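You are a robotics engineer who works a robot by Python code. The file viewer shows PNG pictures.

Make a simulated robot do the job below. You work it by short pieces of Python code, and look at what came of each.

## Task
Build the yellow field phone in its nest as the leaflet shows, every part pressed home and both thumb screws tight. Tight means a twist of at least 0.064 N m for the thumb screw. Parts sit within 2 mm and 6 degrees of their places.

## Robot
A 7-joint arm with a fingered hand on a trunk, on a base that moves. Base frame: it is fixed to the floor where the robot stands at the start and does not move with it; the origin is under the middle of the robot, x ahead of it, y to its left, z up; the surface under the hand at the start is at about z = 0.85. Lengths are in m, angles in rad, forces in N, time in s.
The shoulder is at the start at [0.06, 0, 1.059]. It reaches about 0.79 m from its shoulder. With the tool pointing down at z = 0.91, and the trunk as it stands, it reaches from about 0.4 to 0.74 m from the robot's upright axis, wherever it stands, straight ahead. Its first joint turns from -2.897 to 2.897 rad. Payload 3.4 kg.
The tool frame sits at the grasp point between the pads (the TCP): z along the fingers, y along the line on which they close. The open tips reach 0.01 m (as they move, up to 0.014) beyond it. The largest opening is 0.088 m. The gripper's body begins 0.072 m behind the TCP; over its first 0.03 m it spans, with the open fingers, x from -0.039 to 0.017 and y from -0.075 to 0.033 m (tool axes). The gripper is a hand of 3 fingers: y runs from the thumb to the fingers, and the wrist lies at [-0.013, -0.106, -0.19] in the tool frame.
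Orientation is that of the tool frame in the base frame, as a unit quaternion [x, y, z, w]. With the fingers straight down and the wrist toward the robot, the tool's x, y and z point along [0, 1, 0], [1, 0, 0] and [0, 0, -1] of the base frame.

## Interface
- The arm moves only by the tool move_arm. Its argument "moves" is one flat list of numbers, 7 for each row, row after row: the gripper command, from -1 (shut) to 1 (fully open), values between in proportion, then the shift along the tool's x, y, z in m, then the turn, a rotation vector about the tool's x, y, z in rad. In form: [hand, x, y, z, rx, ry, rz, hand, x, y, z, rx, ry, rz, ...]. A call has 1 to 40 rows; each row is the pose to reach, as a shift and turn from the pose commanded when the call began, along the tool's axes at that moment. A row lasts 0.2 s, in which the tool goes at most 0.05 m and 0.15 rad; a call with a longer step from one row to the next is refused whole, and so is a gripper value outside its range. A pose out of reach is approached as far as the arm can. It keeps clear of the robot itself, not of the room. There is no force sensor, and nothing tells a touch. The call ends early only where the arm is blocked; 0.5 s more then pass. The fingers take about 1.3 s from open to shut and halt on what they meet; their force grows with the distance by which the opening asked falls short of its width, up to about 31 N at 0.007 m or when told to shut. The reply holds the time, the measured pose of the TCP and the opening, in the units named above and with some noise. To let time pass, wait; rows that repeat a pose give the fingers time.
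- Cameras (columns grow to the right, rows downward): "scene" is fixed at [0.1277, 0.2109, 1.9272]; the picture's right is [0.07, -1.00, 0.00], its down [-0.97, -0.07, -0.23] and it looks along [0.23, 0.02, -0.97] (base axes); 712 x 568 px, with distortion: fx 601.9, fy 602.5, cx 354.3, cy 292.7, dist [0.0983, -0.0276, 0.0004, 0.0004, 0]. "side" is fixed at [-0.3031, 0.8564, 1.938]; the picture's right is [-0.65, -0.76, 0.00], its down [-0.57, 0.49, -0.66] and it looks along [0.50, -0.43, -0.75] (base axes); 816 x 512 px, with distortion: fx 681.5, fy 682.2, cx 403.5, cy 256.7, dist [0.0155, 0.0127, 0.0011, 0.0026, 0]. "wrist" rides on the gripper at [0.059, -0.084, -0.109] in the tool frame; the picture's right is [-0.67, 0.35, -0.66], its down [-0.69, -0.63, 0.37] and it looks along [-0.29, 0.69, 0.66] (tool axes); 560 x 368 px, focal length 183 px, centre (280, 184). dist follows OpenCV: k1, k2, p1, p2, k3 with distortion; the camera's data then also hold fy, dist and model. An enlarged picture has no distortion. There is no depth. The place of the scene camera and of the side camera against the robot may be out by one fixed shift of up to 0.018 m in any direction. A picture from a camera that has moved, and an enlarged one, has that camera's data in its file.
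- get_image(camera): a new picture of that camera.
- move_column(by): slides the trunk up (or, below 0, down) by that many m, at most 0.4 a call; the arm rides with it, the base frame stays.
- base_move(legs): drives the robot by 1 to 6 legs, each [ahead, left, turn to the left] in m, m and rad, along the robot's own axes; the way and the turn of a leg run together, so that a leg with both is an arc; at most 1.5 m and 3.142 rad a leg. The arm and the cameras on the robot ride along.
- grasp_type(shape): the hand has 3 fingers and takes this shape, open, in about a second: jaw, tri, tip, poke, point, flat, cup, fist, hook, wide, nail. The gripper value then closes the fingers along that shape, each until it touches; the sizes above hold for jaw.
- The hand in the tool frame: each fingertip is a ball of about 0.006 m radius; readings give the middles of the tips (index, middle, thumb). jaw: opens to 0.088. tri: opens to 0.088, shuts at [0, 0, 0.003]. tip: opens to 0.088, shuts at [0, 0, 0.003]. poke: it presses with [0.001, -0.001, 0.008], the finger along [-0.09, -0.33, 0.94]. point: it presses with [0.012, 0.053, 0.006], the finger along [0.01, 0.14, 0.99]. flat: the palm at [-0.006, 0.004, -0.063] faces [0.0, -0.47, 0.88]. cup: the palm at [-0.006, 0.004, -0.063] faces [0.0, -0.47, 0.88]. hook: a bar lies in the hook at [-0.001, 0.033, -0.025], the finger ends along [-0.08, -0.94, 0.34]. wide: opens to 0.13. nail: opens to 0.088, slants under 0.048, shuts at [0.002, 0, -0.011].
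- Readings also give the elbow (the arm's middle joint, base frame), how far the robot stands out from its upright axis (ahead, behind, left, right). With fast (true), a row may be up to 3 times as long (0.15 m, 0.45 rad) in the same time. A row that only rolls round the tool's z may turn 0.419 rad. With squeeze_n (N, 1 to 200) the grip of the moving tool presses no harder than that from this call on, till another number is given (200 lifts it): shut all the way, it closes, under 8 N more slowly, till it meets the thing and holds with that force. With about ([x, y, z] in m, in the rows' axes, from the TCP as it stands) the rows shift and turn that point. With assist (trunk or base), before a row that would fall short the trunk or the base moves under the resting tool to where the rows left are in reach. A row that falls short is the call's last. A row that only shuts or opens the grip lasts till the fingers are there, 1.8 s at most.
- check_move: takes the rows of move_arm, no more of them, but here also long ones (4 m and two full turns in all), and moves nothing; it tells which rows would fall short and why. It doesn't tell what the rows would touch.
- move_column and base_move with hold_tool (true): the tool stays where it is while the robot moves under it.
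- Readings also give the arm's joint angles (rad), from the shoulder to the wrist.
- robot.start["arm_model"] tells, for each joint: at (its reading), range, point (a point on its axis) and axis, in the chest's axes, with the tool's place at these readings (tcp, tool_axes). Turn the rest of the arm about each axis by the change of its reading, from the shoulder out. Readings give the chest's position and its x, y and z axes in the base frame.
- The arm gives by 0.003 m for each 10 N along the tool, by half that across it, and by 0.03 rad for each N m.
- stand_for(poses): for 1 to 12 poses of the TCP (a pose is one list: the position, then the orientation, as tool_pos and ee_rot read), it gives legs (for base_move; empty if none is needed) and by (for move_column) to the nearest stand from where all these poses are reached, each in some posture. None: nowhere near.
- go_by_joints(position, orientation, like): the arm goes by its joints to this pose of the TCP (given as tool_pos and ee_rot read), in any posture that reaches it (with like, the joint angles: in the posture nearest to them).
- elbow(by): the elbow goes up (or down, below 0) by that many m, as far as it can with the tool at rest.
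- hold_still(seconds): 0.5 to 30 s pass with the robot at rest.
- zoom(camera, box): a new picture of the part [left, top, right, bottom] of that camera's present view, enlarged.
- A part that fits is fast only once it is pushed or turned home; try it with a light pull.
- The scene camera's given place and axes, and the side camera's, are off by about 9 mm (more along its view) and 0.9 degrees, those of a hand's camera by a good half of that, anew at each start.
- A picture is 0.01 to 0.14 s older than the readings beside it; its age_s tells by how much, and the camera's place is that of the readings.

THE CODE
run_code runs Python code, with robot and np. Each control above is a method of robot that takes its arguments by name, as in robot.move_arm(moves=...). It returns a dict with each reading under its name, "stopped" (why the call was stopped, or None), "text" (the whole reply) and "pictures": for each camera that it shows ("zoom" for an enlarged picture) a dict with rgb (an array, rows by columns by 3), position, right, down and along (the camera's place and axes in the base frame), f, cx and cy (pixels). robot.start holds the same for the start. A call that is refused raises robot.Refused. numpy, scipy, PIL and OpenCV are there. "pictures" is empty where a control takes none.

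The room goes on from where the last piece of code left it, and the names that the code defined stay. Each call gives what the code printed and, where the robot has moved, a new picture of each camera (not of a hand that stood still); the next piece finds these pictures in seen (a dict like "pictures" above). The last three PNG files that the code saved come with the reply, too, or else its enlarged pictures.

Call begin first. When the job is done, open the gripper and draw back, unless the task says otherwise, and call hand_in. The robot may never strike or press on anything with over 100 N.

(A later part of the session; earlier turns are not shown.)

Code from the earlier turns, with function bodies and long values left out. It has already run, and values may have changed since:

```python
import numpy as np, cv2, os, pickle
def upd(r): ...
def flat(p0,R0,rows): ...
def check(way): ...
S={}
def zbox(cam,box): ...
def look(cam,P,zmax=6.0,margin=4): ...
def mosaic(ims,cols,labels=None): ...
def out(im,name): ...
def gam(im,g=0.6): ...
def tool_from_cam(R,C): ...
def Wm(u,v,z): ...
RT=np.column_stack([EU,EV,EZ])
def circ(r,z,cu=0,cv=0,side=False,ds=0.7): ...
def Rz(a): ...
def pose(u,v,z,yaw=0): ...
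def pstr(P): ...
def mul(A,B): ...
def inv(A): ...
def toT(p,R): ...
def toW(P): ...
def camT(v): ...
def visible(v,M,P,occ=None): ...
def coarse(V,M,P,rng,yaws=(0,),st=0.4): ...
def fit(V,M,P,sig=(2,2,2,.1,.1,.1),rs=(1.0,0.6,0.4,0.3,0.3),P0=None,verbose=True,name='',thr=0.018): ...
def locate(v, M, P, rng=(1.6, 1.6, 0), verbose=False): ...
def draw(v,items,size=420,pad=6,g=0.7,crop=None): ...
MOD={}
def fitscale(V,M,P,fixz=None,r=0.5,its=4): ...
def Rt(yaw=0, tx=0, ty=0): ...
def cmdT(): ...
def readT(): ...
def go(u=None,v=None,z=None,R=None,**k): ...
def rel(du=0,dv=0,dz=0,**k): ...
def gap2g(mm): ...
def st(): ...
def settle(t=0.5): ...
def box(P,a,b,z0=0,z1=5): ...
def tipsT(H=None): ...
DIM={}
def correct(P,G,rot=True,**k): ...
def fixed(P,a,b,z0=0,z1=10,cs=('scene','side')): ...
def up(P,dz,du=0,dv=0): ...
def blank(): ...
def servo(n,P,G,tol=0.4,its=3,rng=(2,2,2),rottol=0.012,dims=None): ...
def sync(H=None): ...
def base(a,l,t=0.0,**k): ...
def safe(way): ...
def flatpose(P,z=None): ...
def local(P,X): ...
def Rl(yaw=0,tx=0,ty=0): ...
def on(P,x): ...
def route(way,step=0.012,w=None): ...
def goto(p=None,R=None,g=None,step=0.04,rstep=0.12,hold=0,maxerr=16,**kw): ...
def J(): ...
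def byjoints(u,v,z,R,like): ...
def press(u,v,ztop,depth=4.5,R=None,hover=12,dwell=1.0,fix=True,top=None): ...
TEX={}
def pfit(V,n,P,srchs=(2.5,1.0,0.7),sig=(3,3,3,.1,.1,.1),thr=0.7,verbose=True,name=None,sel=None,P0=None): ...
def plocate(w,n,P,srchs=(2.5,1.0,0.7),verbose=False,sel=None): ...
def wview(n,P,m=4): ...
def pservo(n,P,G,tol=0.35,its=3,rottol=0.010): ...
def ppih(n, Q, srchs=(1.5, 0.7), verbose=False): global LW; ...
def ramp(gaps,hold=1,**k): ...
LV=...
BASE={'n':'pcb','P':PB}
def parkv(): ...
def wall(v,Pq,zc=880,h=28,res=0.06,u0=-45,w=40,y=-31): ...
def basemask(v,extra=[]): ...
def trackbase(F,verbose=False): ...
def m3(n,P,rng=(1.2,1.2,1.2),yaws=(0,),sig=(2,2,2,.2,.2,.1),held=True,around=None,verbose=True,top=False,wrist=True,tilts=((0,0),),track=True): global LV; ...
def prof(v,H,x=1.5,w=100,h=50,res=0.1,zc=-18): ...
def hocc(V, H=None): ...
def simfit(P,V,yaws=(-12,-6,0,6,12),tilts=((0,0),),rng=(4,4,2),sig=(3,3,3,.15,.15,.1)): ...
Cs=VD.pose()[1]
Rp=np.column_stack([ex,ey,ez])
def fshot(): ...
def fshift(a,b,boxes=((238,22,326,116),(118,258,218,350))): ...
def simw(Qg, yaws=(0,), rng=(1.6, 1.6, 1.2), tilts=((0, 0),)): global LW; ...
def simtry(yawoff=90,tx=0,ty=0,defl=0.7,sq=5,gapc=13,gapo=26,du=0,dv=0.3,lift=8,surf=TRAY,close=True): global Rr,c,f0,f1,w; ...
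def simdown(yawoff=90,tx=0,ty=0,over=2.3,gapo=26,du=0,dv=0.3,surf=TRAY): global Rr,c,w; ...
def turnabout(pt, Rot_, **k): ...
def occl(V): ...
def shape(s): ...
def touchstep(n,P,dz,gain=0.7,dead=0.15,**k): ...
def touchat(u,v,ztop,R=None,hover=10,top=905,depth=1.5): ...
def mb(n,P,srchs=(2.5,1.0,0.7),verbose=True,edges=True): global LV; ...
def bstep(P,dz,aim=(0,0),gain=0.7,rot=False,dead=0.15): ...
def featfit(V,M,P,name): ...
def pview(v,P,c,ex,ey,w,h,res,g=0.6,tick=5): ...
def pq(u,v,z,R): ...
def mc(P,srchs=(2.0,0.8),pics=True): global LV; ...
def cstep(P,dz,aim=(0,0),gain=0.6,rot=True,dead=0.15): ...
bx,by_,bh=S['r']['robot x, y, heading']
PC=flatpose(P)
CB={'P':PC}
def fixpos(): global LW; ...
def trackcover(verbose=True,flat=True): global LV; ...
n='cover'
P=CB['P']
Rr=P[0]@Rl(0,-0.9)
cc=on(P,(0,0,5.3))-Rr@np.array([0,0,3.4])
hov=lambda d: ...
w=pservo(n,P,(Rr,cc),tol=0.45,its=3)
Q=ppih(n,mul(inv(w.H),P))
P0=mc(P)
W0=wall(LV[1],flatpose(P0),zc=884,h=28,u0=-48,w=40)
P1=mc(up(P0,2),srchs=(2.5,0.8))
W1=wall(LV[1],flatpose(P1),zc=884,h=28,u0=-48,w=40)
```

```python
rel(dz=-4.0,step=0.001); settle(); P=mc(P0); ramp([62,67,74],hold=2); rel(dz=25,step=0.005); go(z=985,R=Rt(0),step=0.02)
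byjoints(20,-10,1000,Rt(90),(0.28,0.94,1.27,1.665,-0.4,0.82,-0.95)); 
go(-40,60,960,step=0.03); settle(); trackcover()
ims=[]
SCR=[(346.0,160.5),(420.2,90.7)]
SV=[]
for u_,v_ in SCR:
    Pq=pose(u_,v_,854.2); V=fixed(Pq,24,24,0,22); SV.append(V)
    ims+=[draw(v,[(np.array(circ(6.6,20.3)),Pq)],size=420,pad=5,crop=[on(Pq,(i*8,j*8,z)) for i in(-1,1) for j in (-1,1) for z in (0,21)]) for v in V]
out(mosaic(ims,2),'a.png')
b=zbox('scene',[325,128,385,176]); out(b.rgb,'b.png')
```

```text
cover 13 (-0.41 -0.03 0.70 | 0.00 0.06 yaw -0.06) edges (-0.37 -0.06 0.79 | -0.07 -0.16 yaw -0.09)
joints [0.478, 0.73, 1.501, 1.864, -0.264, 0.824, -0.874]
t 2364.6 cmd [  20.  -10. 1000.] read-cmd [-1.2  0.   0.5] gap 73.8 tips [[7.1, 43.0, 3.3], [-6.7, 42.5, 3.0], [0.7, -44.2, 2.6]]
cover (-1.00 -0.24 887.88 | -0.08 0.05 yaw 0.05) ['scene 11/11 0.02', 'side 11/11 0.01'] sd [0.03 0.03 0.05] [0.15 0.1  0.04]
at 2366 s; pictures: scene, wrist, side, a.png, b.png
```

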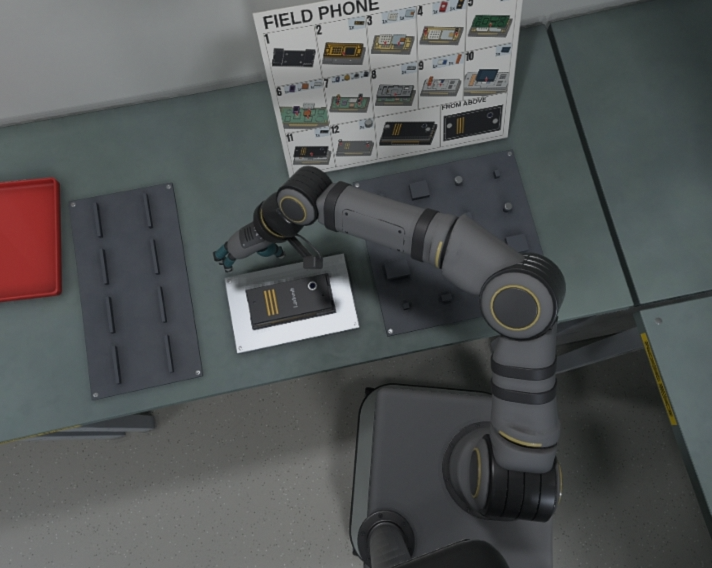

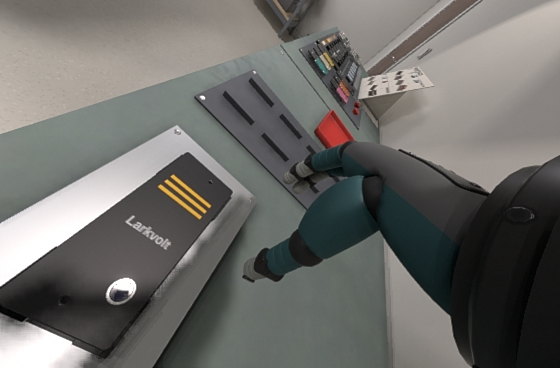

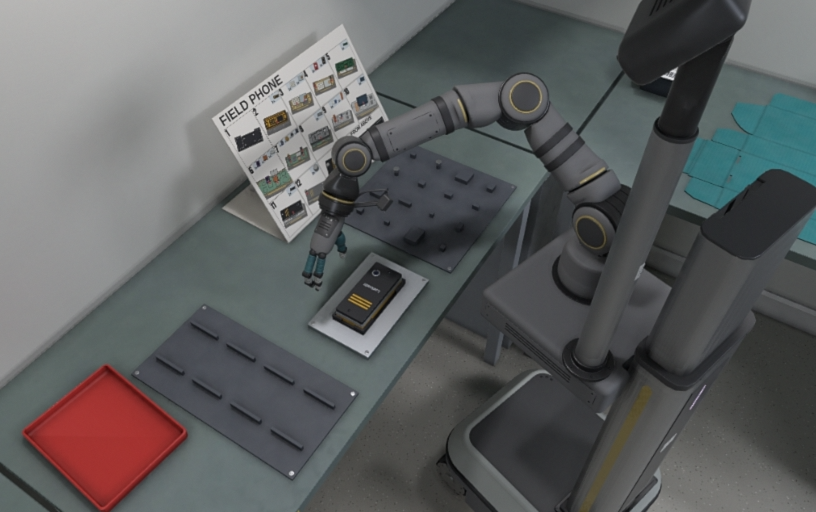

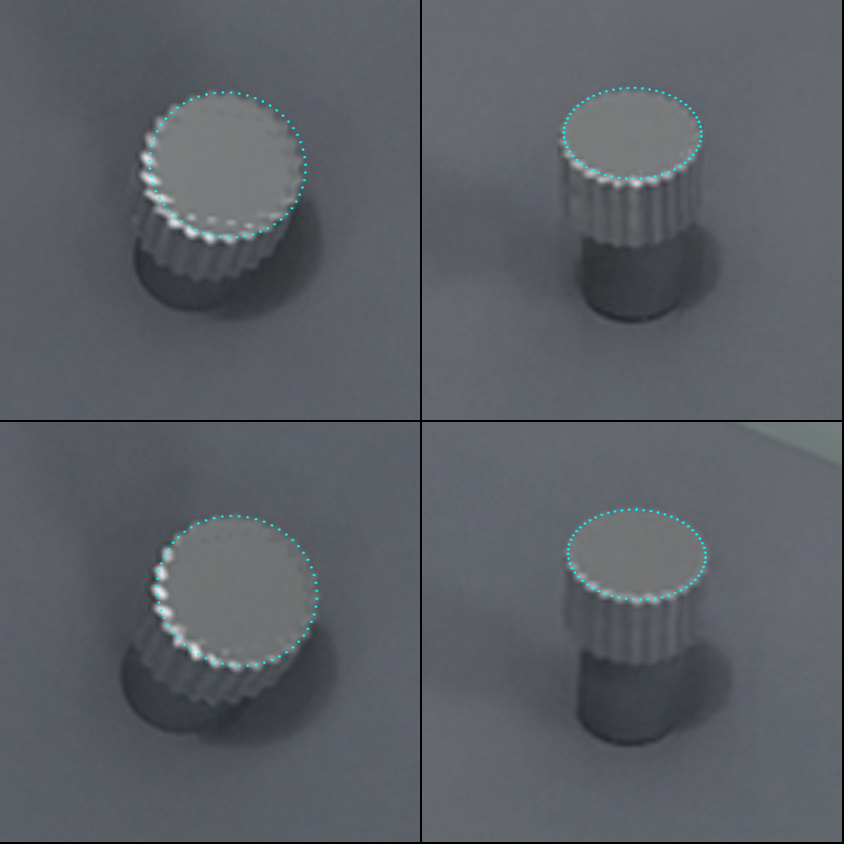

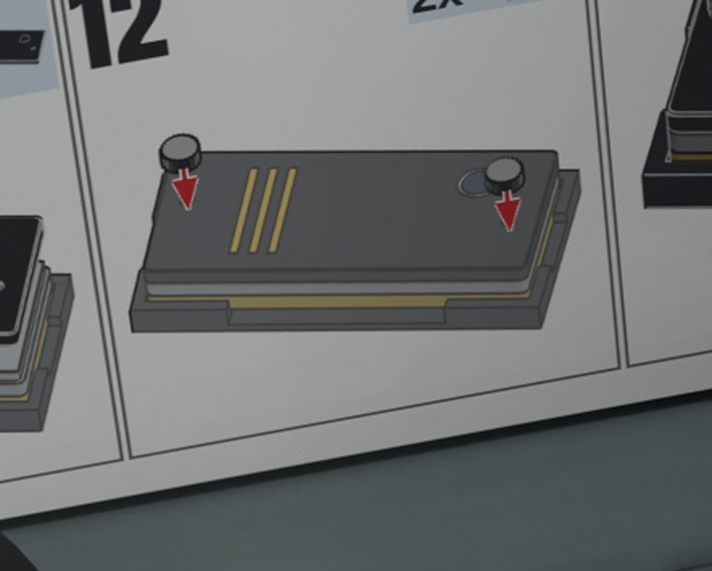

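```python
go(40,40,1000,Rt(60),step=0.03); goto(p_:=Wm(40,40,1100),Rp,step=0.03,rstep=0.1); settle(); J()
def profshot(wd=0.07,hh=0.04,zc=0,xc=0,res=0.08):
    H=readT(); v=look('side',box(H,10,60,-20,22)); R=RT@H[0]; im=gam(v.plane(Wm(*on(H,(xc,0,zc))),-R[:,1],-R[:,2],wd,hh,res/1000),0.6)
    for t in np.array(S['r']['fingertips'])*1000: cv2.circle(im,(int(im.shape[1]/2-t[1]/res),int(im.shape[0]/2+(t[2]-zc)/res)),3,(255,0,0),-1)
    for y in range(-40,41,5):
        xx=int(im.shape[1]/2-y/res); cv2.line(im,(xx,0),(xx,8),(0,255,255),1); cv2.putText(im,str(y),(xx-8,20),cv2.FONT_HERSHEY_SIMPLEX,0.35,(0,255,255),1)
    for z in range(-20,30,2):
        yy=int(im.shape[0]/2+(z-zc)/res); cv2.line(im,(0,yy),(8,yy),(0,255,255),1); cv2.putText(im,str(z),(10,yy+4),cv2.FONT_HERSHEY_SIMPLEX,0.35,(0,255,255),1)
    return im
ims=[]
for gp in (26,19,12,6):
    ramp([gp],hold=6); st()
    if gp in (19,12): ims.append(profshot())
out(np.vstack(ims),'a.png')
```

```text
joints [0.695, 0.658, 1.487, 1.742, 0.208, 0.808, -0.194]
t 2373.9 cmd [  40.   40. 1100.] read-cmd [ 1.1 -1.  -0.8] gap 25.3 tips [[6.3, 18.9, 3.5], [-6.9, 17.9, 3.9], [0.0, -19.7, 3.0]]
t 2376.0 cmd [  40.   40. 1100.] read-cmd [ 1.1 -1.  -0.8] gap 19.8 tips [[7.0, 15.4, 2.7], [-6.8, 14.3, 3.4], [0.4, -16.4, 2.0]]
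t 2378.6 cmd [  40.   40. 1100.] read-cmd [ 1.1 -1.  -0.8] gap 12.3 tips [[6.8, 11.5, 2.9], [-6.5, 11.8, 2.6], [0.6, -12.4, 3.6]]
t 2380.9 cmd [  40.   40. 1100.] read-cmd [ 1.1 -1.  -0.8] gap 5.7 tips [[8.1, 8.8, 3.4], [-6.3, 8.7, 2.7], [0.1, -9.7, 2.5]]
at 2381 s; pictures: scene, wrist, side, a.png
```

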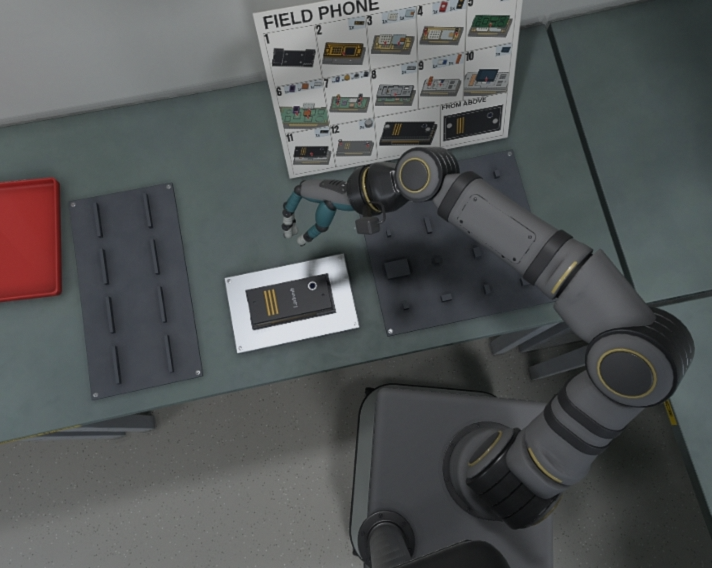

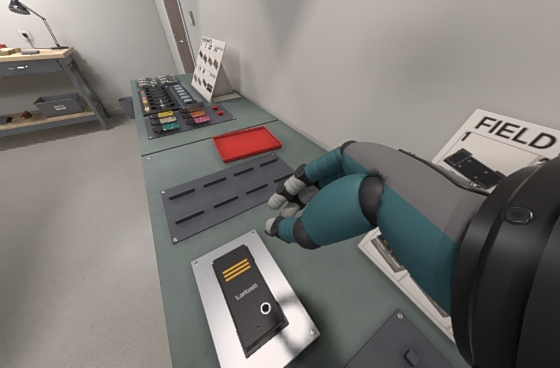

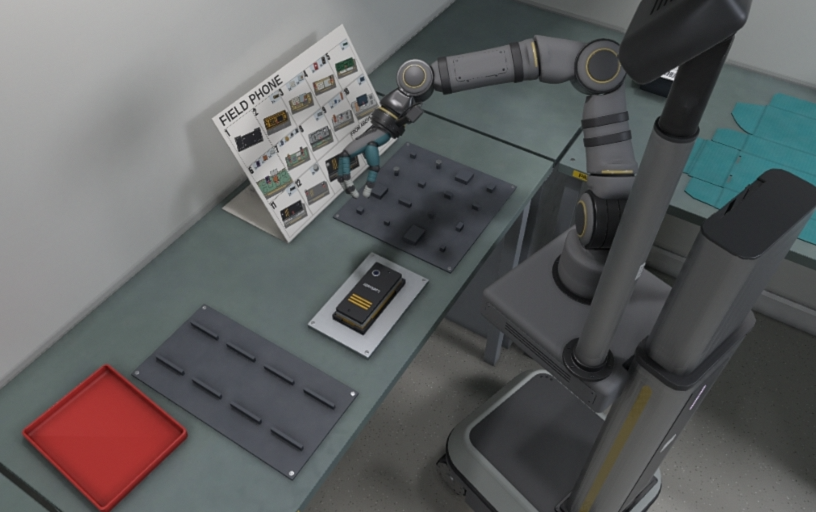

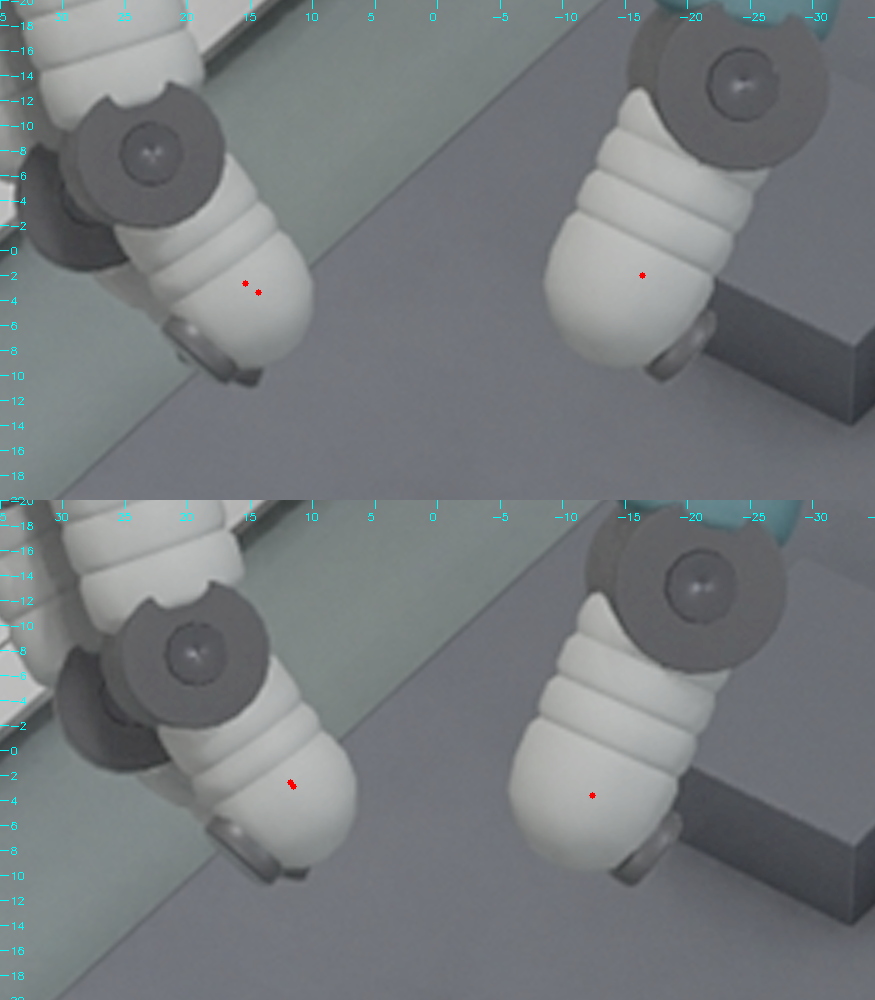

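```python
code12='''
if '_visible0' not in globals(): _visible0=visible
def visible(v,M,P,occ=None):
    ok,uv,nn,s=_visible0(v,M,P,occ)
    if M.shape[1]>12:
        CT=camT(v); X=M[:,:3]@P[0].T+P[1]; e=(CT[1]-X)@P[0]; eh=e[:,:2]/np.linalg.norm(e[:,:2],axis=1)[:,None]; d=(M[:,13:15]*eh).sum(1); k=M[:,12]
        ok&=np.where(k==1,abs(d)<np.sin(np.radians(1.5)),np.where(k==2,d<-0.05,np.where(k==3,d>0.05,True)))
    return ok,uv,nn,s
def screwmodel(r=6.75,h=8.2,rt=6.6,near=True,ds=0.45):
    o=[]; up_=(0,0,1)
    for t in np.radians(np.arange(0,360,3)):
        c_,s_=np.cos(t),np.sin(t)
        for z in np.arange(0.6,h-0.6,0.6): o.append(np.r_[r*c_,r*s_,z,0,0,1,up_,up_,1,c_,s_])
    for t in np.arange(0,2*np.pi,ds/r):
        c_,s_=np.cos(t),np.sin(t)
        o.append(np.r_[rt*c_,rt*s_,h-0.1,-s_,c_,0,up_,up_,2,c_,s_]); o.append(np.r_[r*c_,r*s_,0.1,-s_,c_,0,up_,up_,3,c_,s_])
        if near: o.append(np.r_[rt*c_,rt*s_,h-0.2,-s_,c_,0,up_,up_,3,c_,s_])
    return np.array(o)
'''
open('/workdir/lib12.py','w').write(code12); exec(code12)
MOD['scr']=screwmodel(); DIM['scr']=np.array([13.5,13.5,8.2]); ims=[]; SP=[]
for (u_,v_),V in zip(SCR,SV):
    Pq=pose(u_,v_,866.3); Pq=fit(V,MOD['scr'],coarse(V,MOD['scr'],Pq,(0.8,0.8,0.8)),sig=(1,1,1,.002,.002,.0001),name='scr'); SP.append(Pq)
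    M2,P2=fitscale(V,MOD['scr'],Pq); print(M2[:,:3].max(0),pstr(P2))
    ims+=[draw(v,[(MOD['scr'],Pq)],size=420,pad=5) for v in V]
out(mosaic(ims,2),'a.png')
route([((100,20,1020),Rt(60)),((300,110,980),Rt(60))],step=0.035); ramp([24],hold=4); J(); st()
print(check([(Wm(346,160,930),Rt(60)),(Wm(346,160,875),Rt(60))]))
```

```text
scr (345.40 160.32 866.40 | 0.04 -0.04 yaw -0.00) ['scene 93/161 0.11', 'side 75/163 0.15'] sd [0.08 0.07 0.14]
[6.859  6.8604 7.7   ] (345.51 160.42 866.40 | 0.00 0.00 yaw -0.58)
scr (419.93 90.44 866.71 | 0.03 -0.04 yaw -0.00) ['scene 90/161 0.11', 'side 71/163 0.16'] sd [0.09 0.07 0.14]
[6.9551 6.877  7.5973] (420.14 90.63 866.71 | 0.00 0.00 yaw 0.52)
joints [0.901, 0.883, 1.316, 1.597, -0.309, 0.963, -1.045]
t 2388.3 cmd [300. 110. 980.] read-cmd [ 0.9 -0.6 -0.5] gap 23.4 tips [[8.1, 17.4, 2.2], [-7.7, 17.9, 3.0], [-0.4, -18.9, 2.7]]
every row is in reach
fingertips at the last pose, as now bent (base frame): [[0.609, 0.082, 0.872], [0.624, 0.079, 0.872], [0.608, 0.044, 0.872]]
at 2388 s; pictures: scene, wrist, side, a.png
```

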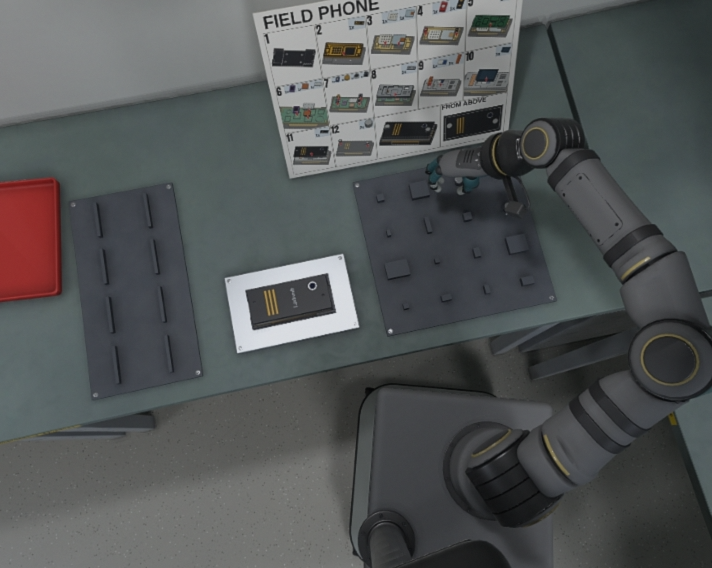

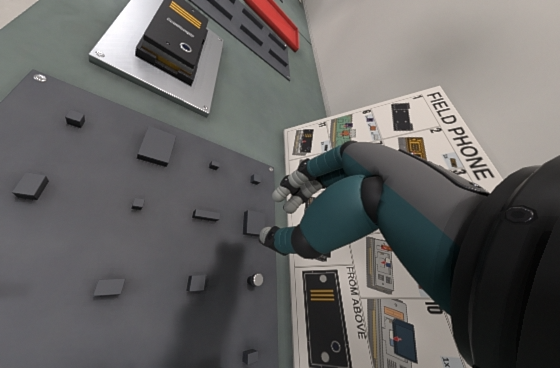

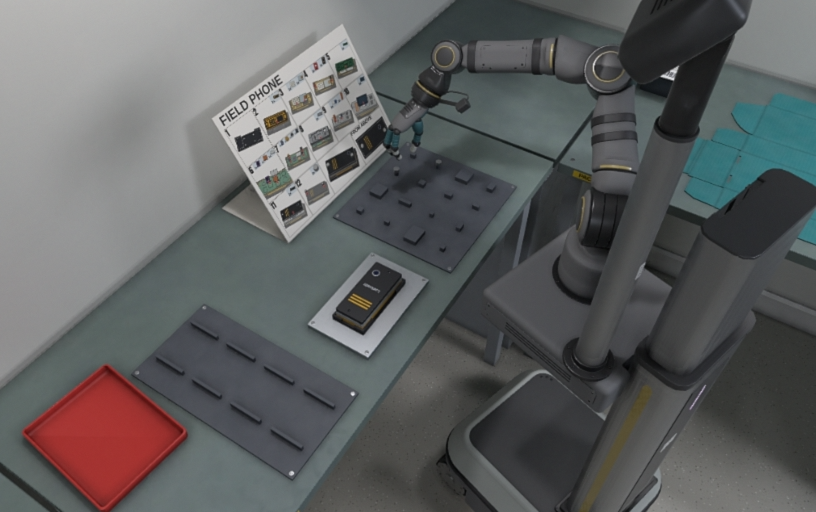

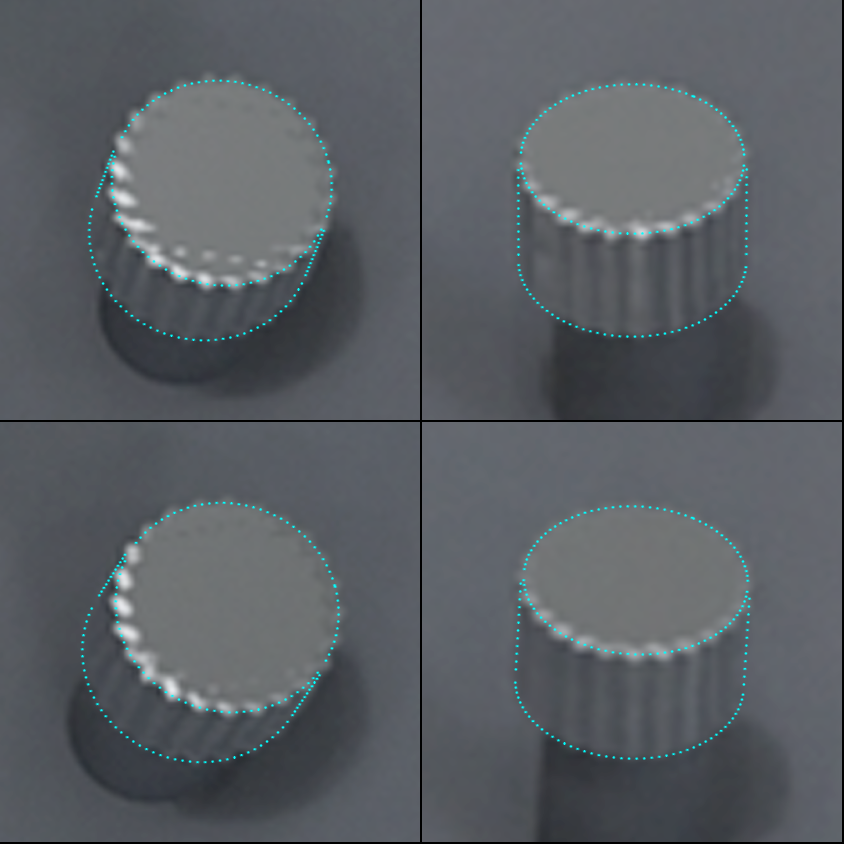

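```python
MOD['scr']=screwmodel(r=6.95,h=8.0,rt=6.8); DIM['scr']=np.array([14,14,8.0]); n='scr'
SP=[fit(V,MOD['scr'],Pq,sig=(1,1,1,.002,.002,.0001),name='scr') for V,Pq in zip(SV,SP)]
SC=np.array([0,0.7,3.2])
def scrapproach(P,yw,zc=5.0,top=915):
    Rr=Rl(yw); c=on(P,(0,0,zc))-Rr@SC; R=RT@Rr; safe([(Wm(c[0],c[1],top),R),(Wm(*c),R)])
    go(c[0],c[1],top,R,step=0.02); go(z=c[2]+14,step=0.01); settle()
    w=servo('scr',P,(Rr,c+[0,0,14]),tol=0.7,its=2,rng=(2.8,2.8,1.6)); rel(dz=-13.5,step=0.004); settle()
    w=servo('scr',P,(Rr,c),tol=0.4,its=3); st(); print('tips in part',[((t-P[1])@Rr*[1,1,-1]).round(1).tolist() for t in tipsT(w.H)]); return w
P=SP[0]; w=scrapproach(P,60)
V=occl(fixed(P,30,30,0,10))+[w]; out(mosaic([draw(v,[(MOD[n],P)],size=480,pad=14) for v in V],3),'a.png')
```

```text
scr (345.40 160.38 866.47 | 0.05 -0.05 yaw -0.00) ['scene 89/164 0.12', 'side 102/166 0.12'] sd [0.08 0.07 0.12]
scr (420.03 90.55 866.66 | 0.04 -0.05 yaw -0.00) ['scene 97/164 0.10', 'side 88/166 0.10'] sd [0.08 0.06 0.13]
servo 0 d=[ 0.47 -0.36 -0.48] rot(mrad)=[-4.4 -0.7 -0.6]
servo 3 d=[ 0.   -0.31  0.51] rot(mrad)=[-2.8 -0.9  0.3]
t 2396.9 cmd [345.49 160.75 875.13] read-cmd [0.3 0.3 0.4] gap 23.4 tips [[8.1, 17.4, 2.2], [-7.7, 17.9, 3.0], [-0.4, -18.9, 2.7]]
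tips in part [[8.4, 16.5, 6.5], [-7.4, 17.0, 5.7], [-0.1, -19.8, 6.1]]
at 2397 s; pictures: scene, wrist, side, a.png
```

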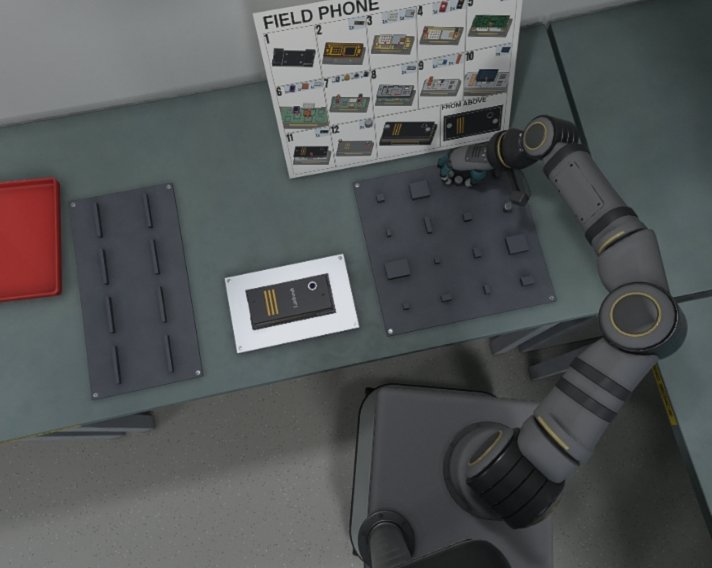

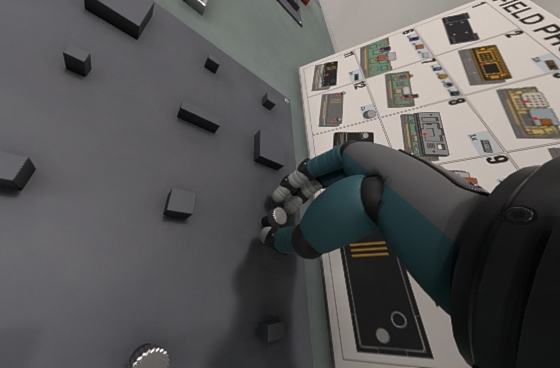

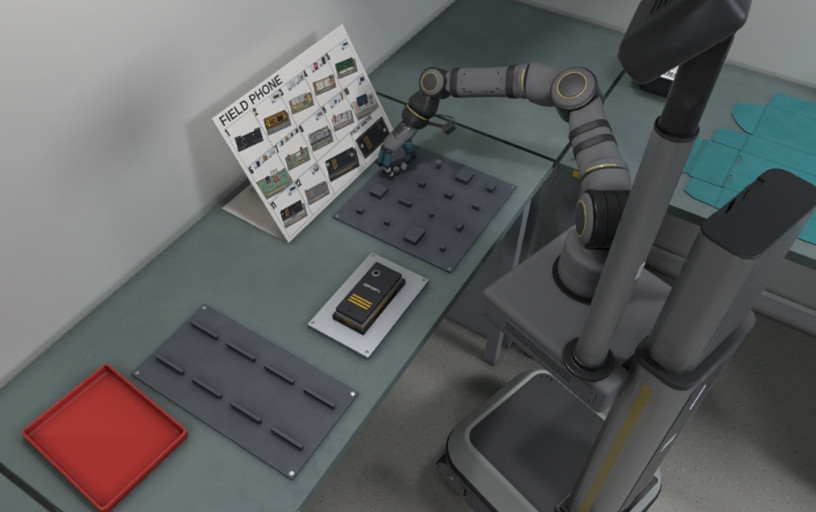

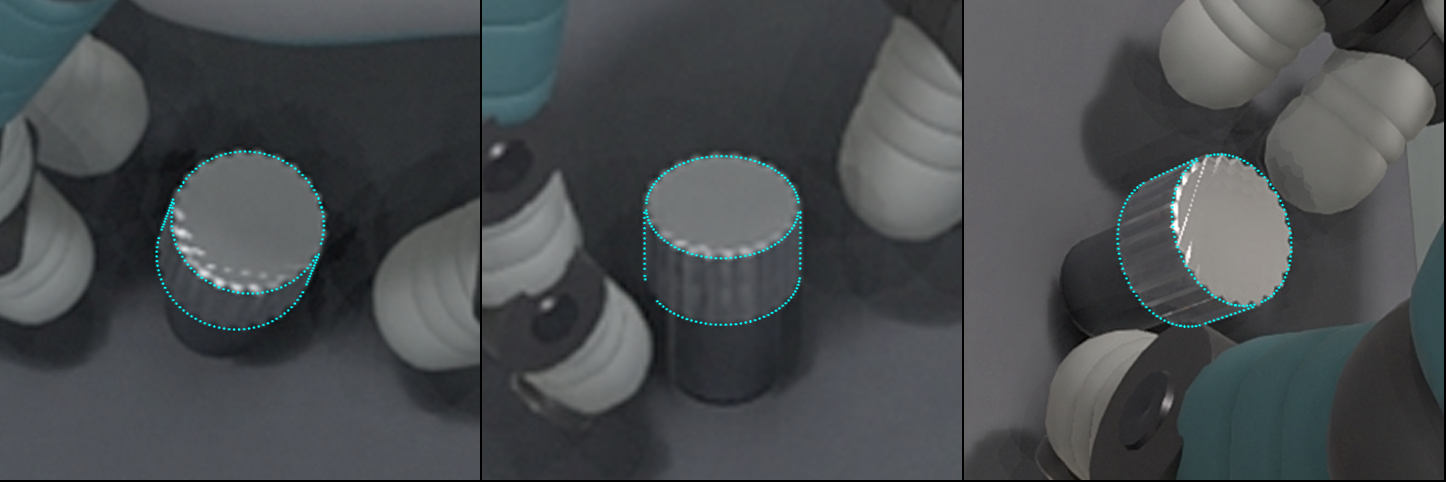

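```python
rel(dz=-1.0,step=0.001); settle(); ramp([17],hold=3,squeeze_n=8); goto(g=gap2g(4),hold=5,squeeze_n=8); settle(); st()
def ms(P,rng=(1.2,1.2,1.2),sig=(2,2,2,.12,.12,.0001),verbose=True,wrist=True,name='scr'):
    global LV
    LV=occl(fixed(P,24,24,-6,10)); Q=fit(LV,MOD['scr'],coarse(LV,MOD['scr'],P,rng),sig=sig,name=name,verbose=verbose)
    if wrist:
        w=occl([fshot()])[0]; w.Q=fit([w],MOD['scr'],coarse([w],MOD['scr'],Q,(2,2,2)),sig=(1,1,1,.12,.12,.0001),name='  wrist',verbose=verbose); w.T=mul(inv(toT(*tool_from_cam(*w.pose()))),w.Q); LV=LV+[w]
        if verbose: print('  in tool',w.T[1].round(2),'axis',np.degrees(w.T[0][:2,2]).round(1))
    return Q
def shows(P,pad=10,size=480): out(mosaic([draw(v,[(MOD['scr'],getattr(v,'Q',P))],size=size,pad=pad) for v in LV],3),'a.png')
P1=ms(P); rel(dz=12,step=0.002); settle(); st(); P1=ms(up(P1,12),rng=(1.6,1.6,2)); shows(P1,pad=14)
```

```text
t 2401.8 cmd [345.49 160.75 874.13] read-cmd [0.3 0.3 1. ] gap 10.2 tips [[7.1, 10.2, 2.9], [-7.2, 9.5, 2.7], [0.2, -11.2, 2.2]]
scr (345.51 160.89 866.66 | -0.86 -2.54 yaw 0.02) ['scene 56/107 0.12', 'side 55/108 0.11'] sd [0.17 0.12 0.18]
  wrist (345.28 161.99 867.21 | -2.76 -1.96 yaw 0.10) ['wrist 58/121 0.07'] sd [0.32 0.54 0.61]
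  in tool [-0.67  1.04  8.61] axis [-1.3  2.9]
t 2403.9 cmd [345.49 160.75 886.13] read-cmd [ 1.5 -0.5  0.7] gap 10.8 tips [[7.1, 10.2, 2.9], [-7.2, 9.5, 2.7], [0.4, -10.4, 2.0]]
scr (345.21 160.49 878.81 | -1.59 -3.90 yaw 0.06) ['scene 56/105 0.11', 'side 53/106 0.10'] sd [0.18 0.12 0.18]
  wrist (345.51 160.15 879.14 | -2.82 -5.32 yaw 0.16) ['wrist 54/119 0.11'] sd [0.33 0.53 0.6 ]
  in tool [-0.83  0.71  8.36] axis [0.4 5.9]
at 2404 s; pictures: scene, wrist, side, a.png
```

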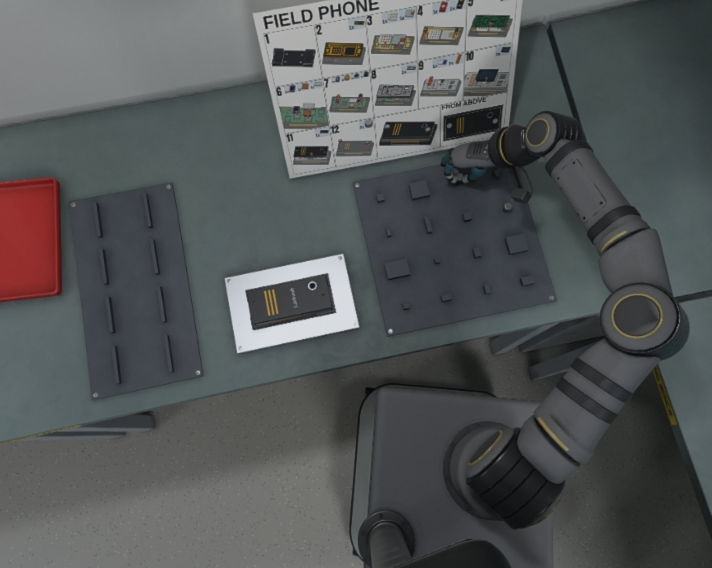

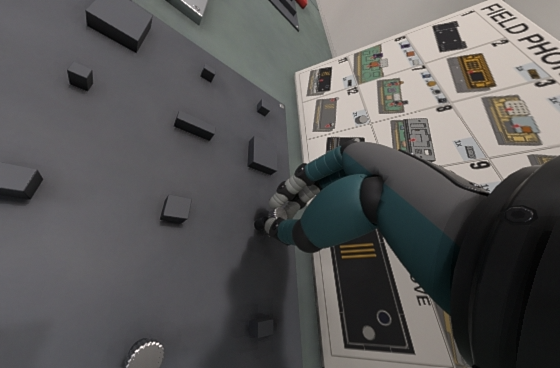

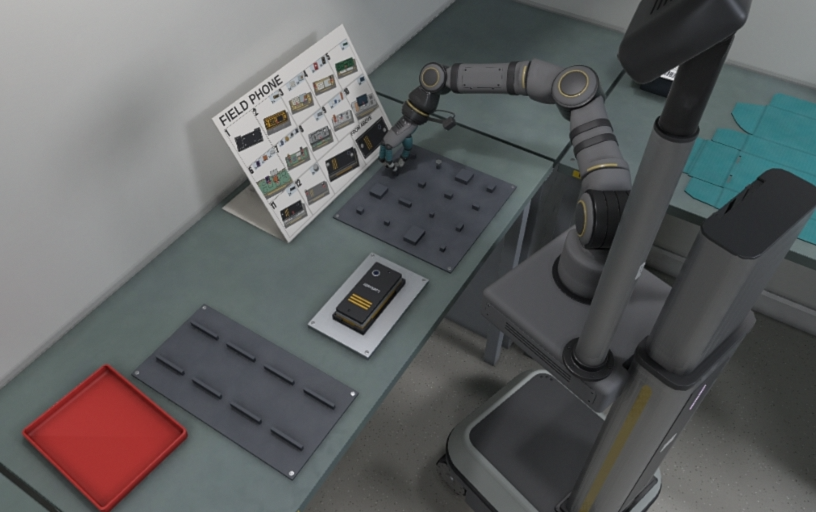

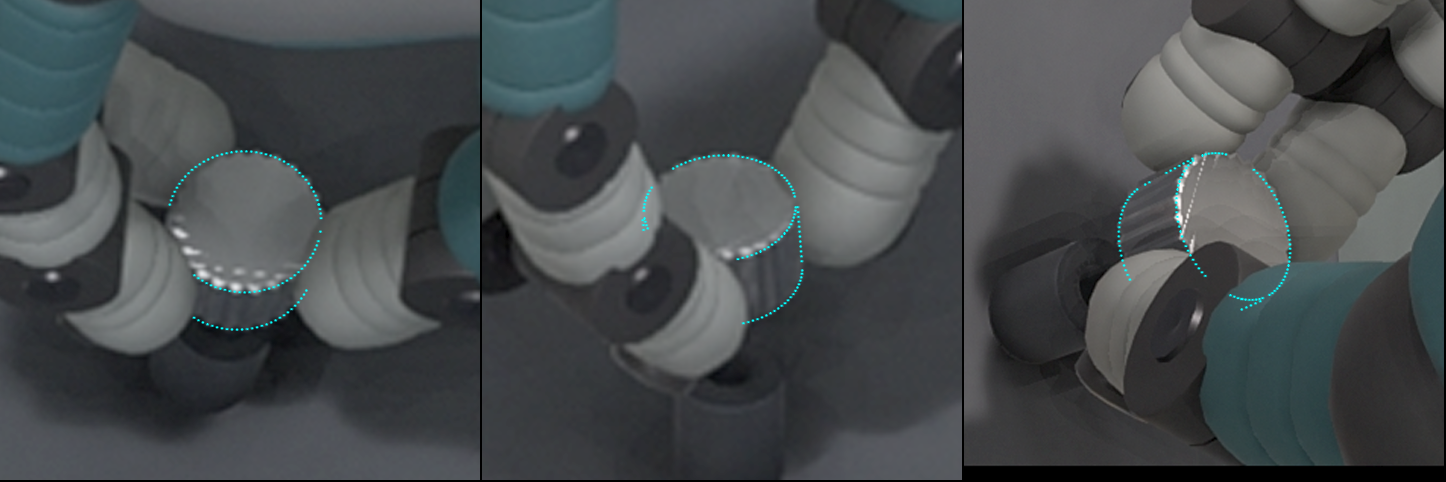

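```python
QS=LV[2].T; R=S['cR']
pp=Wm(20,120,915); ex=Cs-pp; ex/=np.linalg.norm(ex); ey=np.cross([0,0,-1.],ex); ey/=np.linalg.norm(ey); Rq=np.column_stack([ex,ey,np.cross(ex,ey)])
route([((320,135,895),R),((120,120,895),Rt(50)),((20,120,915),Rq)],step=0.015,w=8); J(); st()
im=profshot(wd=0.05,hh=0.03,zc=7,res=0.05); out(im,'a.png')
```

```text
joints [0.248, 1.262, 1.141, 1.365, -0.063, 0.761, -0.394]
t 2412.0 cmd [ 20. 120. 915.] read-cmd [-0.3 -0.4 -0.3] gap 8.3 tips [[7.7, 10.2, 3.0], [-8.5, 9.9, 2.0], [-0.4, -9.7, 2.4]]
at 2412 s; pictures: scene, wrist, side, a.png
```

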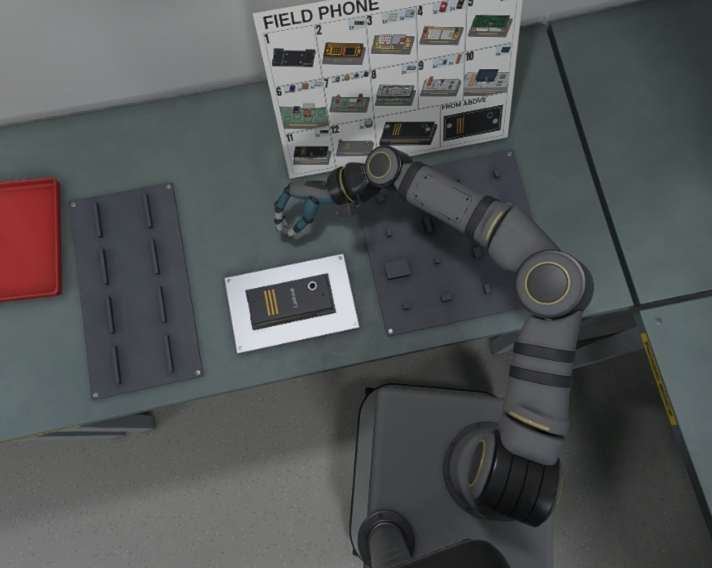

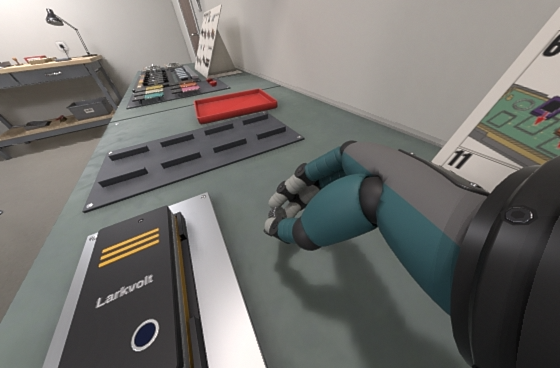

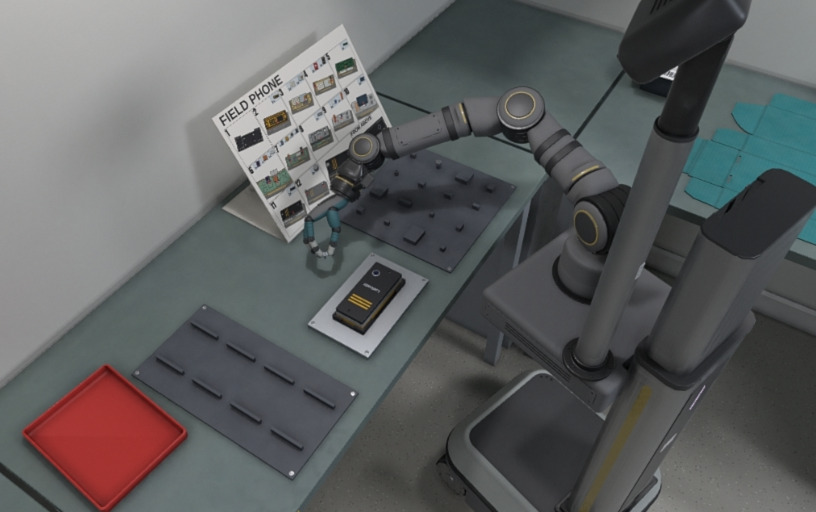

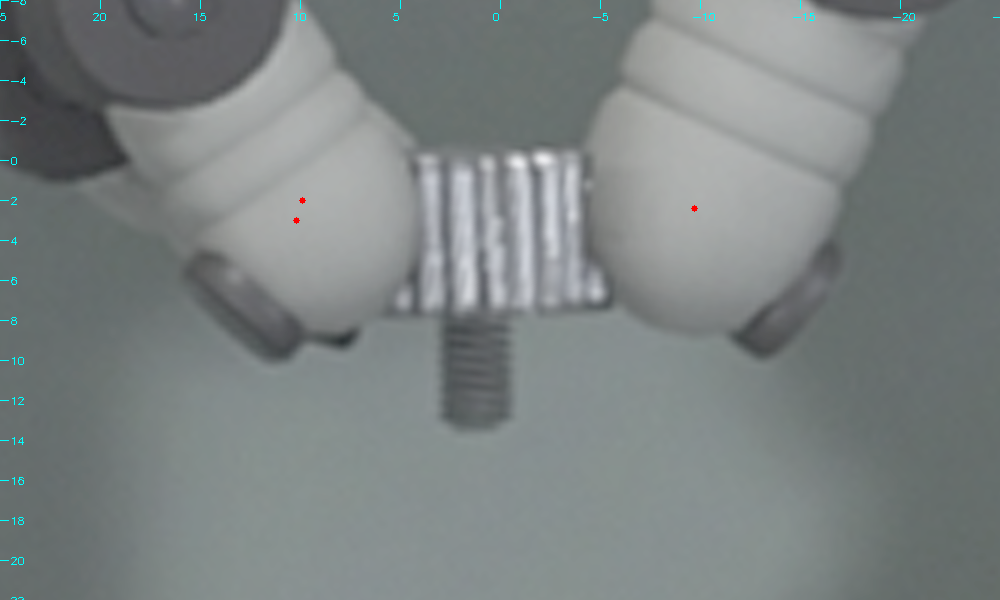

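```python
SH=5.8; HOLE={'R':(58.95,-5.95),'L':(-60.05,6.05)}
def hole(k): return on(CB['P'],(*HOLE[k],7.0))
hk='R'; hp=hole(hk); print(hp)
Rr=Rl(90); c=hp+[0,0,SH+6]-Rr@np.array([-0.7,1.0,8.0])
route([((40,80,925),Rt(70)),((c[0],c[1],c[2]+4),Rt(90))],step=0.012,w=6); J(); st()
for seq in ((110,130,150,170),(60,30,0,-30,-60,-90)):
    print(seq,check([(Wm(c[0],c[1],904),Rt(y_)) for y_ in seq]).split('\n')[0:4])
trackcover(); P=ms((np.eye(3),on(readT(),(-0.7,1.0,8.0))),rng=(2,2,2)); shows(P,pad=12)
def tip(P): return on(P,(0,0,-SH))
print('tip-hole',(tip(P)-hole(hk)).round(2))
```

```text
[ 57.9553  -6.1452 894.8842]
joints [0.524, 0.878, 1.37, 1.995, -0.401, 0.684, -0.956]
t 2418.1 cmd [ 58.96  -6.85 918.68] read-cmd [-1.2  1.4 -0.5] gap 9.8 tips [[7.5, 9.2, 3.4], [-8.0, 9.3, 2.5], [-0.6, -9.9, 2.6]]
(110, 130, 150, 170) ['every row is in reach', 'fingertips at the last pose, as now bent (base frame): [[0.363, 0.282, 0.901], [0.361, 0.297, 0.902], [0.381, 0.291, 0.902]]']
(60, 30, 0, -30, -60, -90) ['every row is in reach', 'fingertips at the last pose, as now bent (base frame): [[0.38, 0.283, 0.901], [0.366, 0.279, 0.902], [0.368, 0.3, 0.902]]']
cover (-1.00 -0.25 887.88 | -0.12 0.07 yaw 0.05) ['scene 10/10 0.02', 'side 11/11 0.01'] sd [0.03 0.03 0.05] [0.15 0.1  0.05]
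scr (57.16 -5.76 910.93 | 0.68 -1.42 yaw -0.01) ['scene 38/119 0.10', 'side 33/103 0.11'] sd [0.29 0.17 0.29]
  wrist (55.26 -5.21 909.20 | -1.40 -3.35 yaw 0.08) ['wrist 39/103 0.10'] sd [0.55 0.31 0.61]
  in tool [-1.49  2.85 10.38] axis [-1.3  3.2]
tip-hole [-0.65  0.46 10.25]
at 2418 s; pictures: scene, wrist, side, a.png
```

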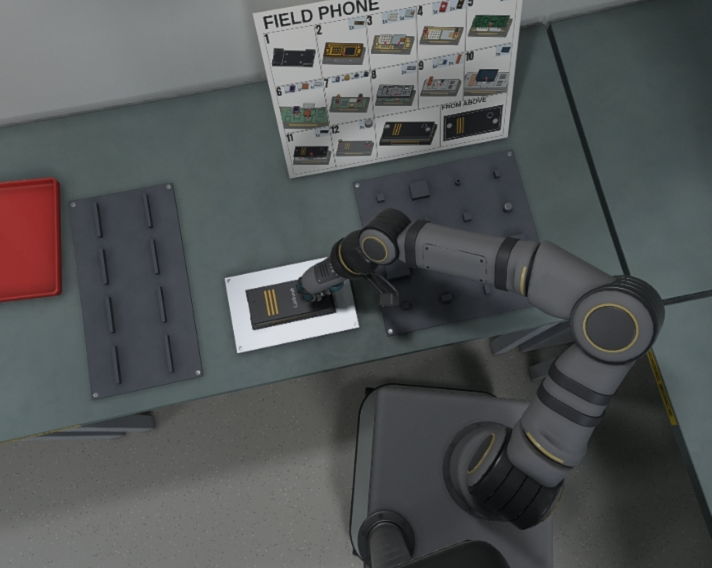

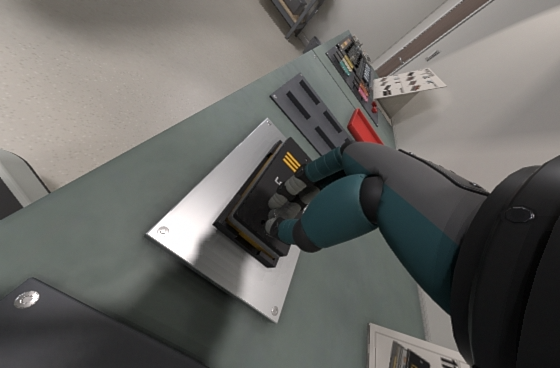

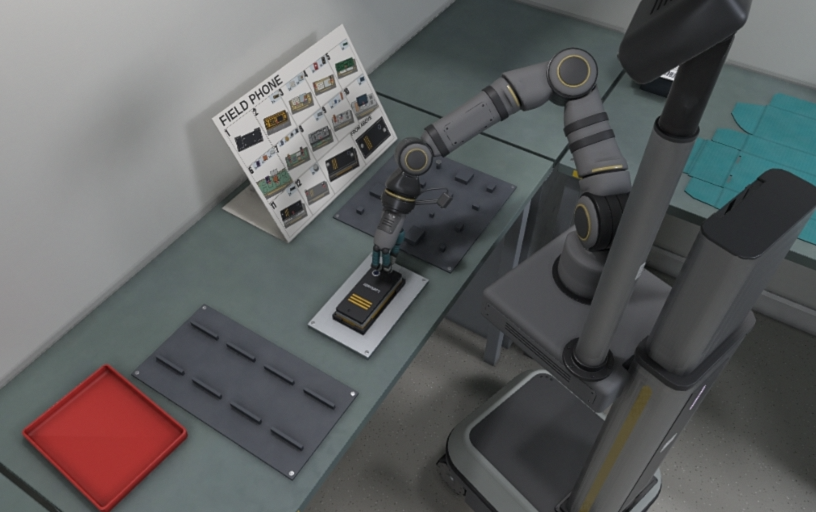

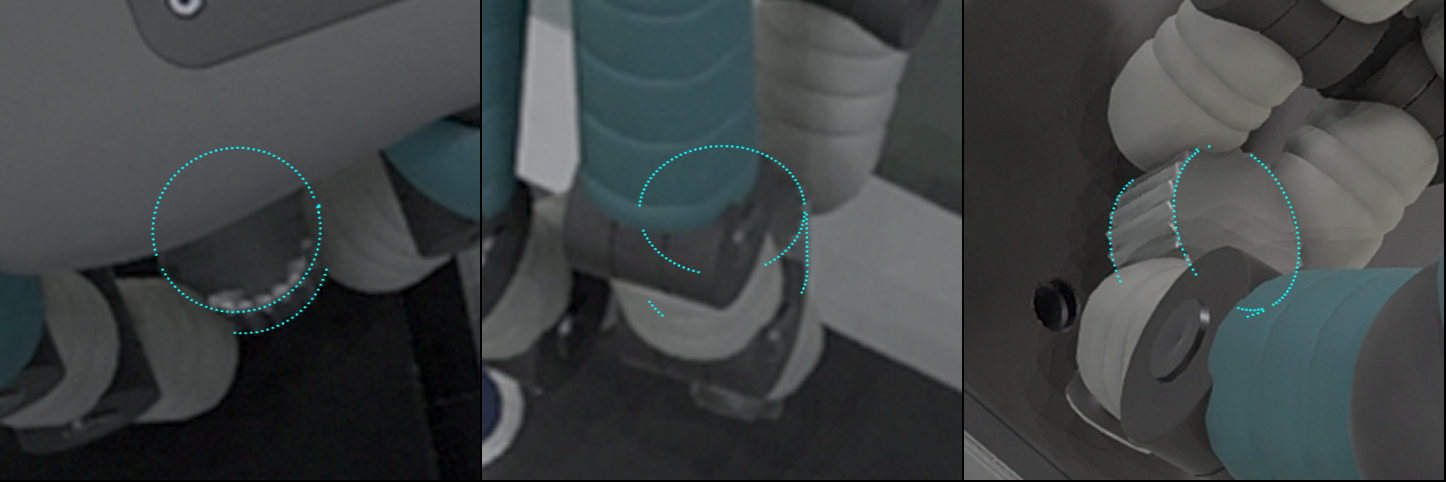

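```python
SA=np.array([-0.5,1.0,0.0])
def spin(yaw1,dz=0,axis=None,stepdeg=5.0,uv=None):
    # turn the hand about the upright line through the screw (tool point SA)
    C=cmdT(); y0=S['yaw']; a=on(C,SA) if axis is None else np.array(axis,float); N=max(1,int(np.ceil(abs(yaw1-y0)/stepdeg))); rows=[]
    for i in range(1,N+1):
        Rr_=Rz(np.radians((yaw1-y0)*i/N)); t=Rr_@(C[1]-a)+a+[0,0,dz*i/N]
        if uv is not None: t=t+np.r_[uv,0]*i/N
        p_,R_=toW((Rr_@C[0],t)); rows.append((p_,R_,S['g']))
    for i in range(0,len(rows),40):
        ch=rows[i:i+40]; r=upd(robot.move_arm(moves=flat(S['cp'],S['cR'],ch))); S['cp'],S['cR']=ch[-1][0].copy(),ch[-1][1].copy()
        if r.get('stopped') or 'short' in r['text']: print(r['text']); sync(); S['yaw']=handyaw(); raise RuntimeError('stopped')
    S['yaw']=yaw1; settle()
def handyaw(): y_=cmdT()[0][:,1]; return np.degrees(np.arctan2(-y_[0],y_[1]))
S['yaw']=handyaw(); print(S['yaw']); spin(35,dz=-4); st(); J()
def ms3(P,rng=(1.6,1.6,1.6),sig=(2,2,2,.1,.1,.0001),cams=(0,1,2),verbose=True):
    global LV
    H=fixpos(); w=occl([fshot()])[0]
    Cn=camT(LW); LW2=LW; fx=LW.fix; LW.fix=None; C0=camT(LW); LW.fix=fx; CT=mul(mul(Cn,inv(C0)),camT(w)); w.fix=(RT@CT[0],Wm(*CT[1]))
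    LV=occl(fixed(P,24,24,-6,10))+[w]; V=[LV[i] for i in cams]
    Q=fit(V,MOD['scr'],coarse(V,MOD['scr'],P,rng),sig=sig,name='scr',verbose=verbose); T=mul(inv(H),Q); S['H']=H
    if verbose: print('  in tool',T[1].round(2),'axis',np.degrees(T[0][:2,2]).round(1),'tip-hole',(tip(Q)-hole(hk)).round(2),'hand-cmd',(H[1]-cmdT()[1]).round(1),'n',TEX['cover']['n'])
    return Q
P=ms3((np.eye(3),on(readT(),(-0.7,1.0,8.0))),rng=(2,2,2)); shows(P,pad=12)
```

```text
90.00000000000001
t 2421.6 cmd [ 58.12  -7.45 914.68] read-cmd [-2.1 -1.3  0.6] gap 9.8 tips [[7.5, 9.2, 3.4], [-8.0, 9.3, 2.5], [-0.6, -9.9, 2.6]]
joints [0.063, 0.127, 0.862, 2.323, -0.154, 0.091, 0.007]
scr (56.85 -6.54 906.56 | 0.19 -1.11 yaw -0.00) ['scene 9/117 0.24', 'side 53/94 0.08', 'wrist 33/102 0.14'] sd [0.1  0.15 0.13]
  in tool [-0.82  1.55  8.78] axis [0.9 0.6] tip-hole [-1.   -0.37  5.88] hand-cmd [-1.1 -0.9  0.7] n 10
at 2422 s; pictures: scene, wrist, side, a.png
```

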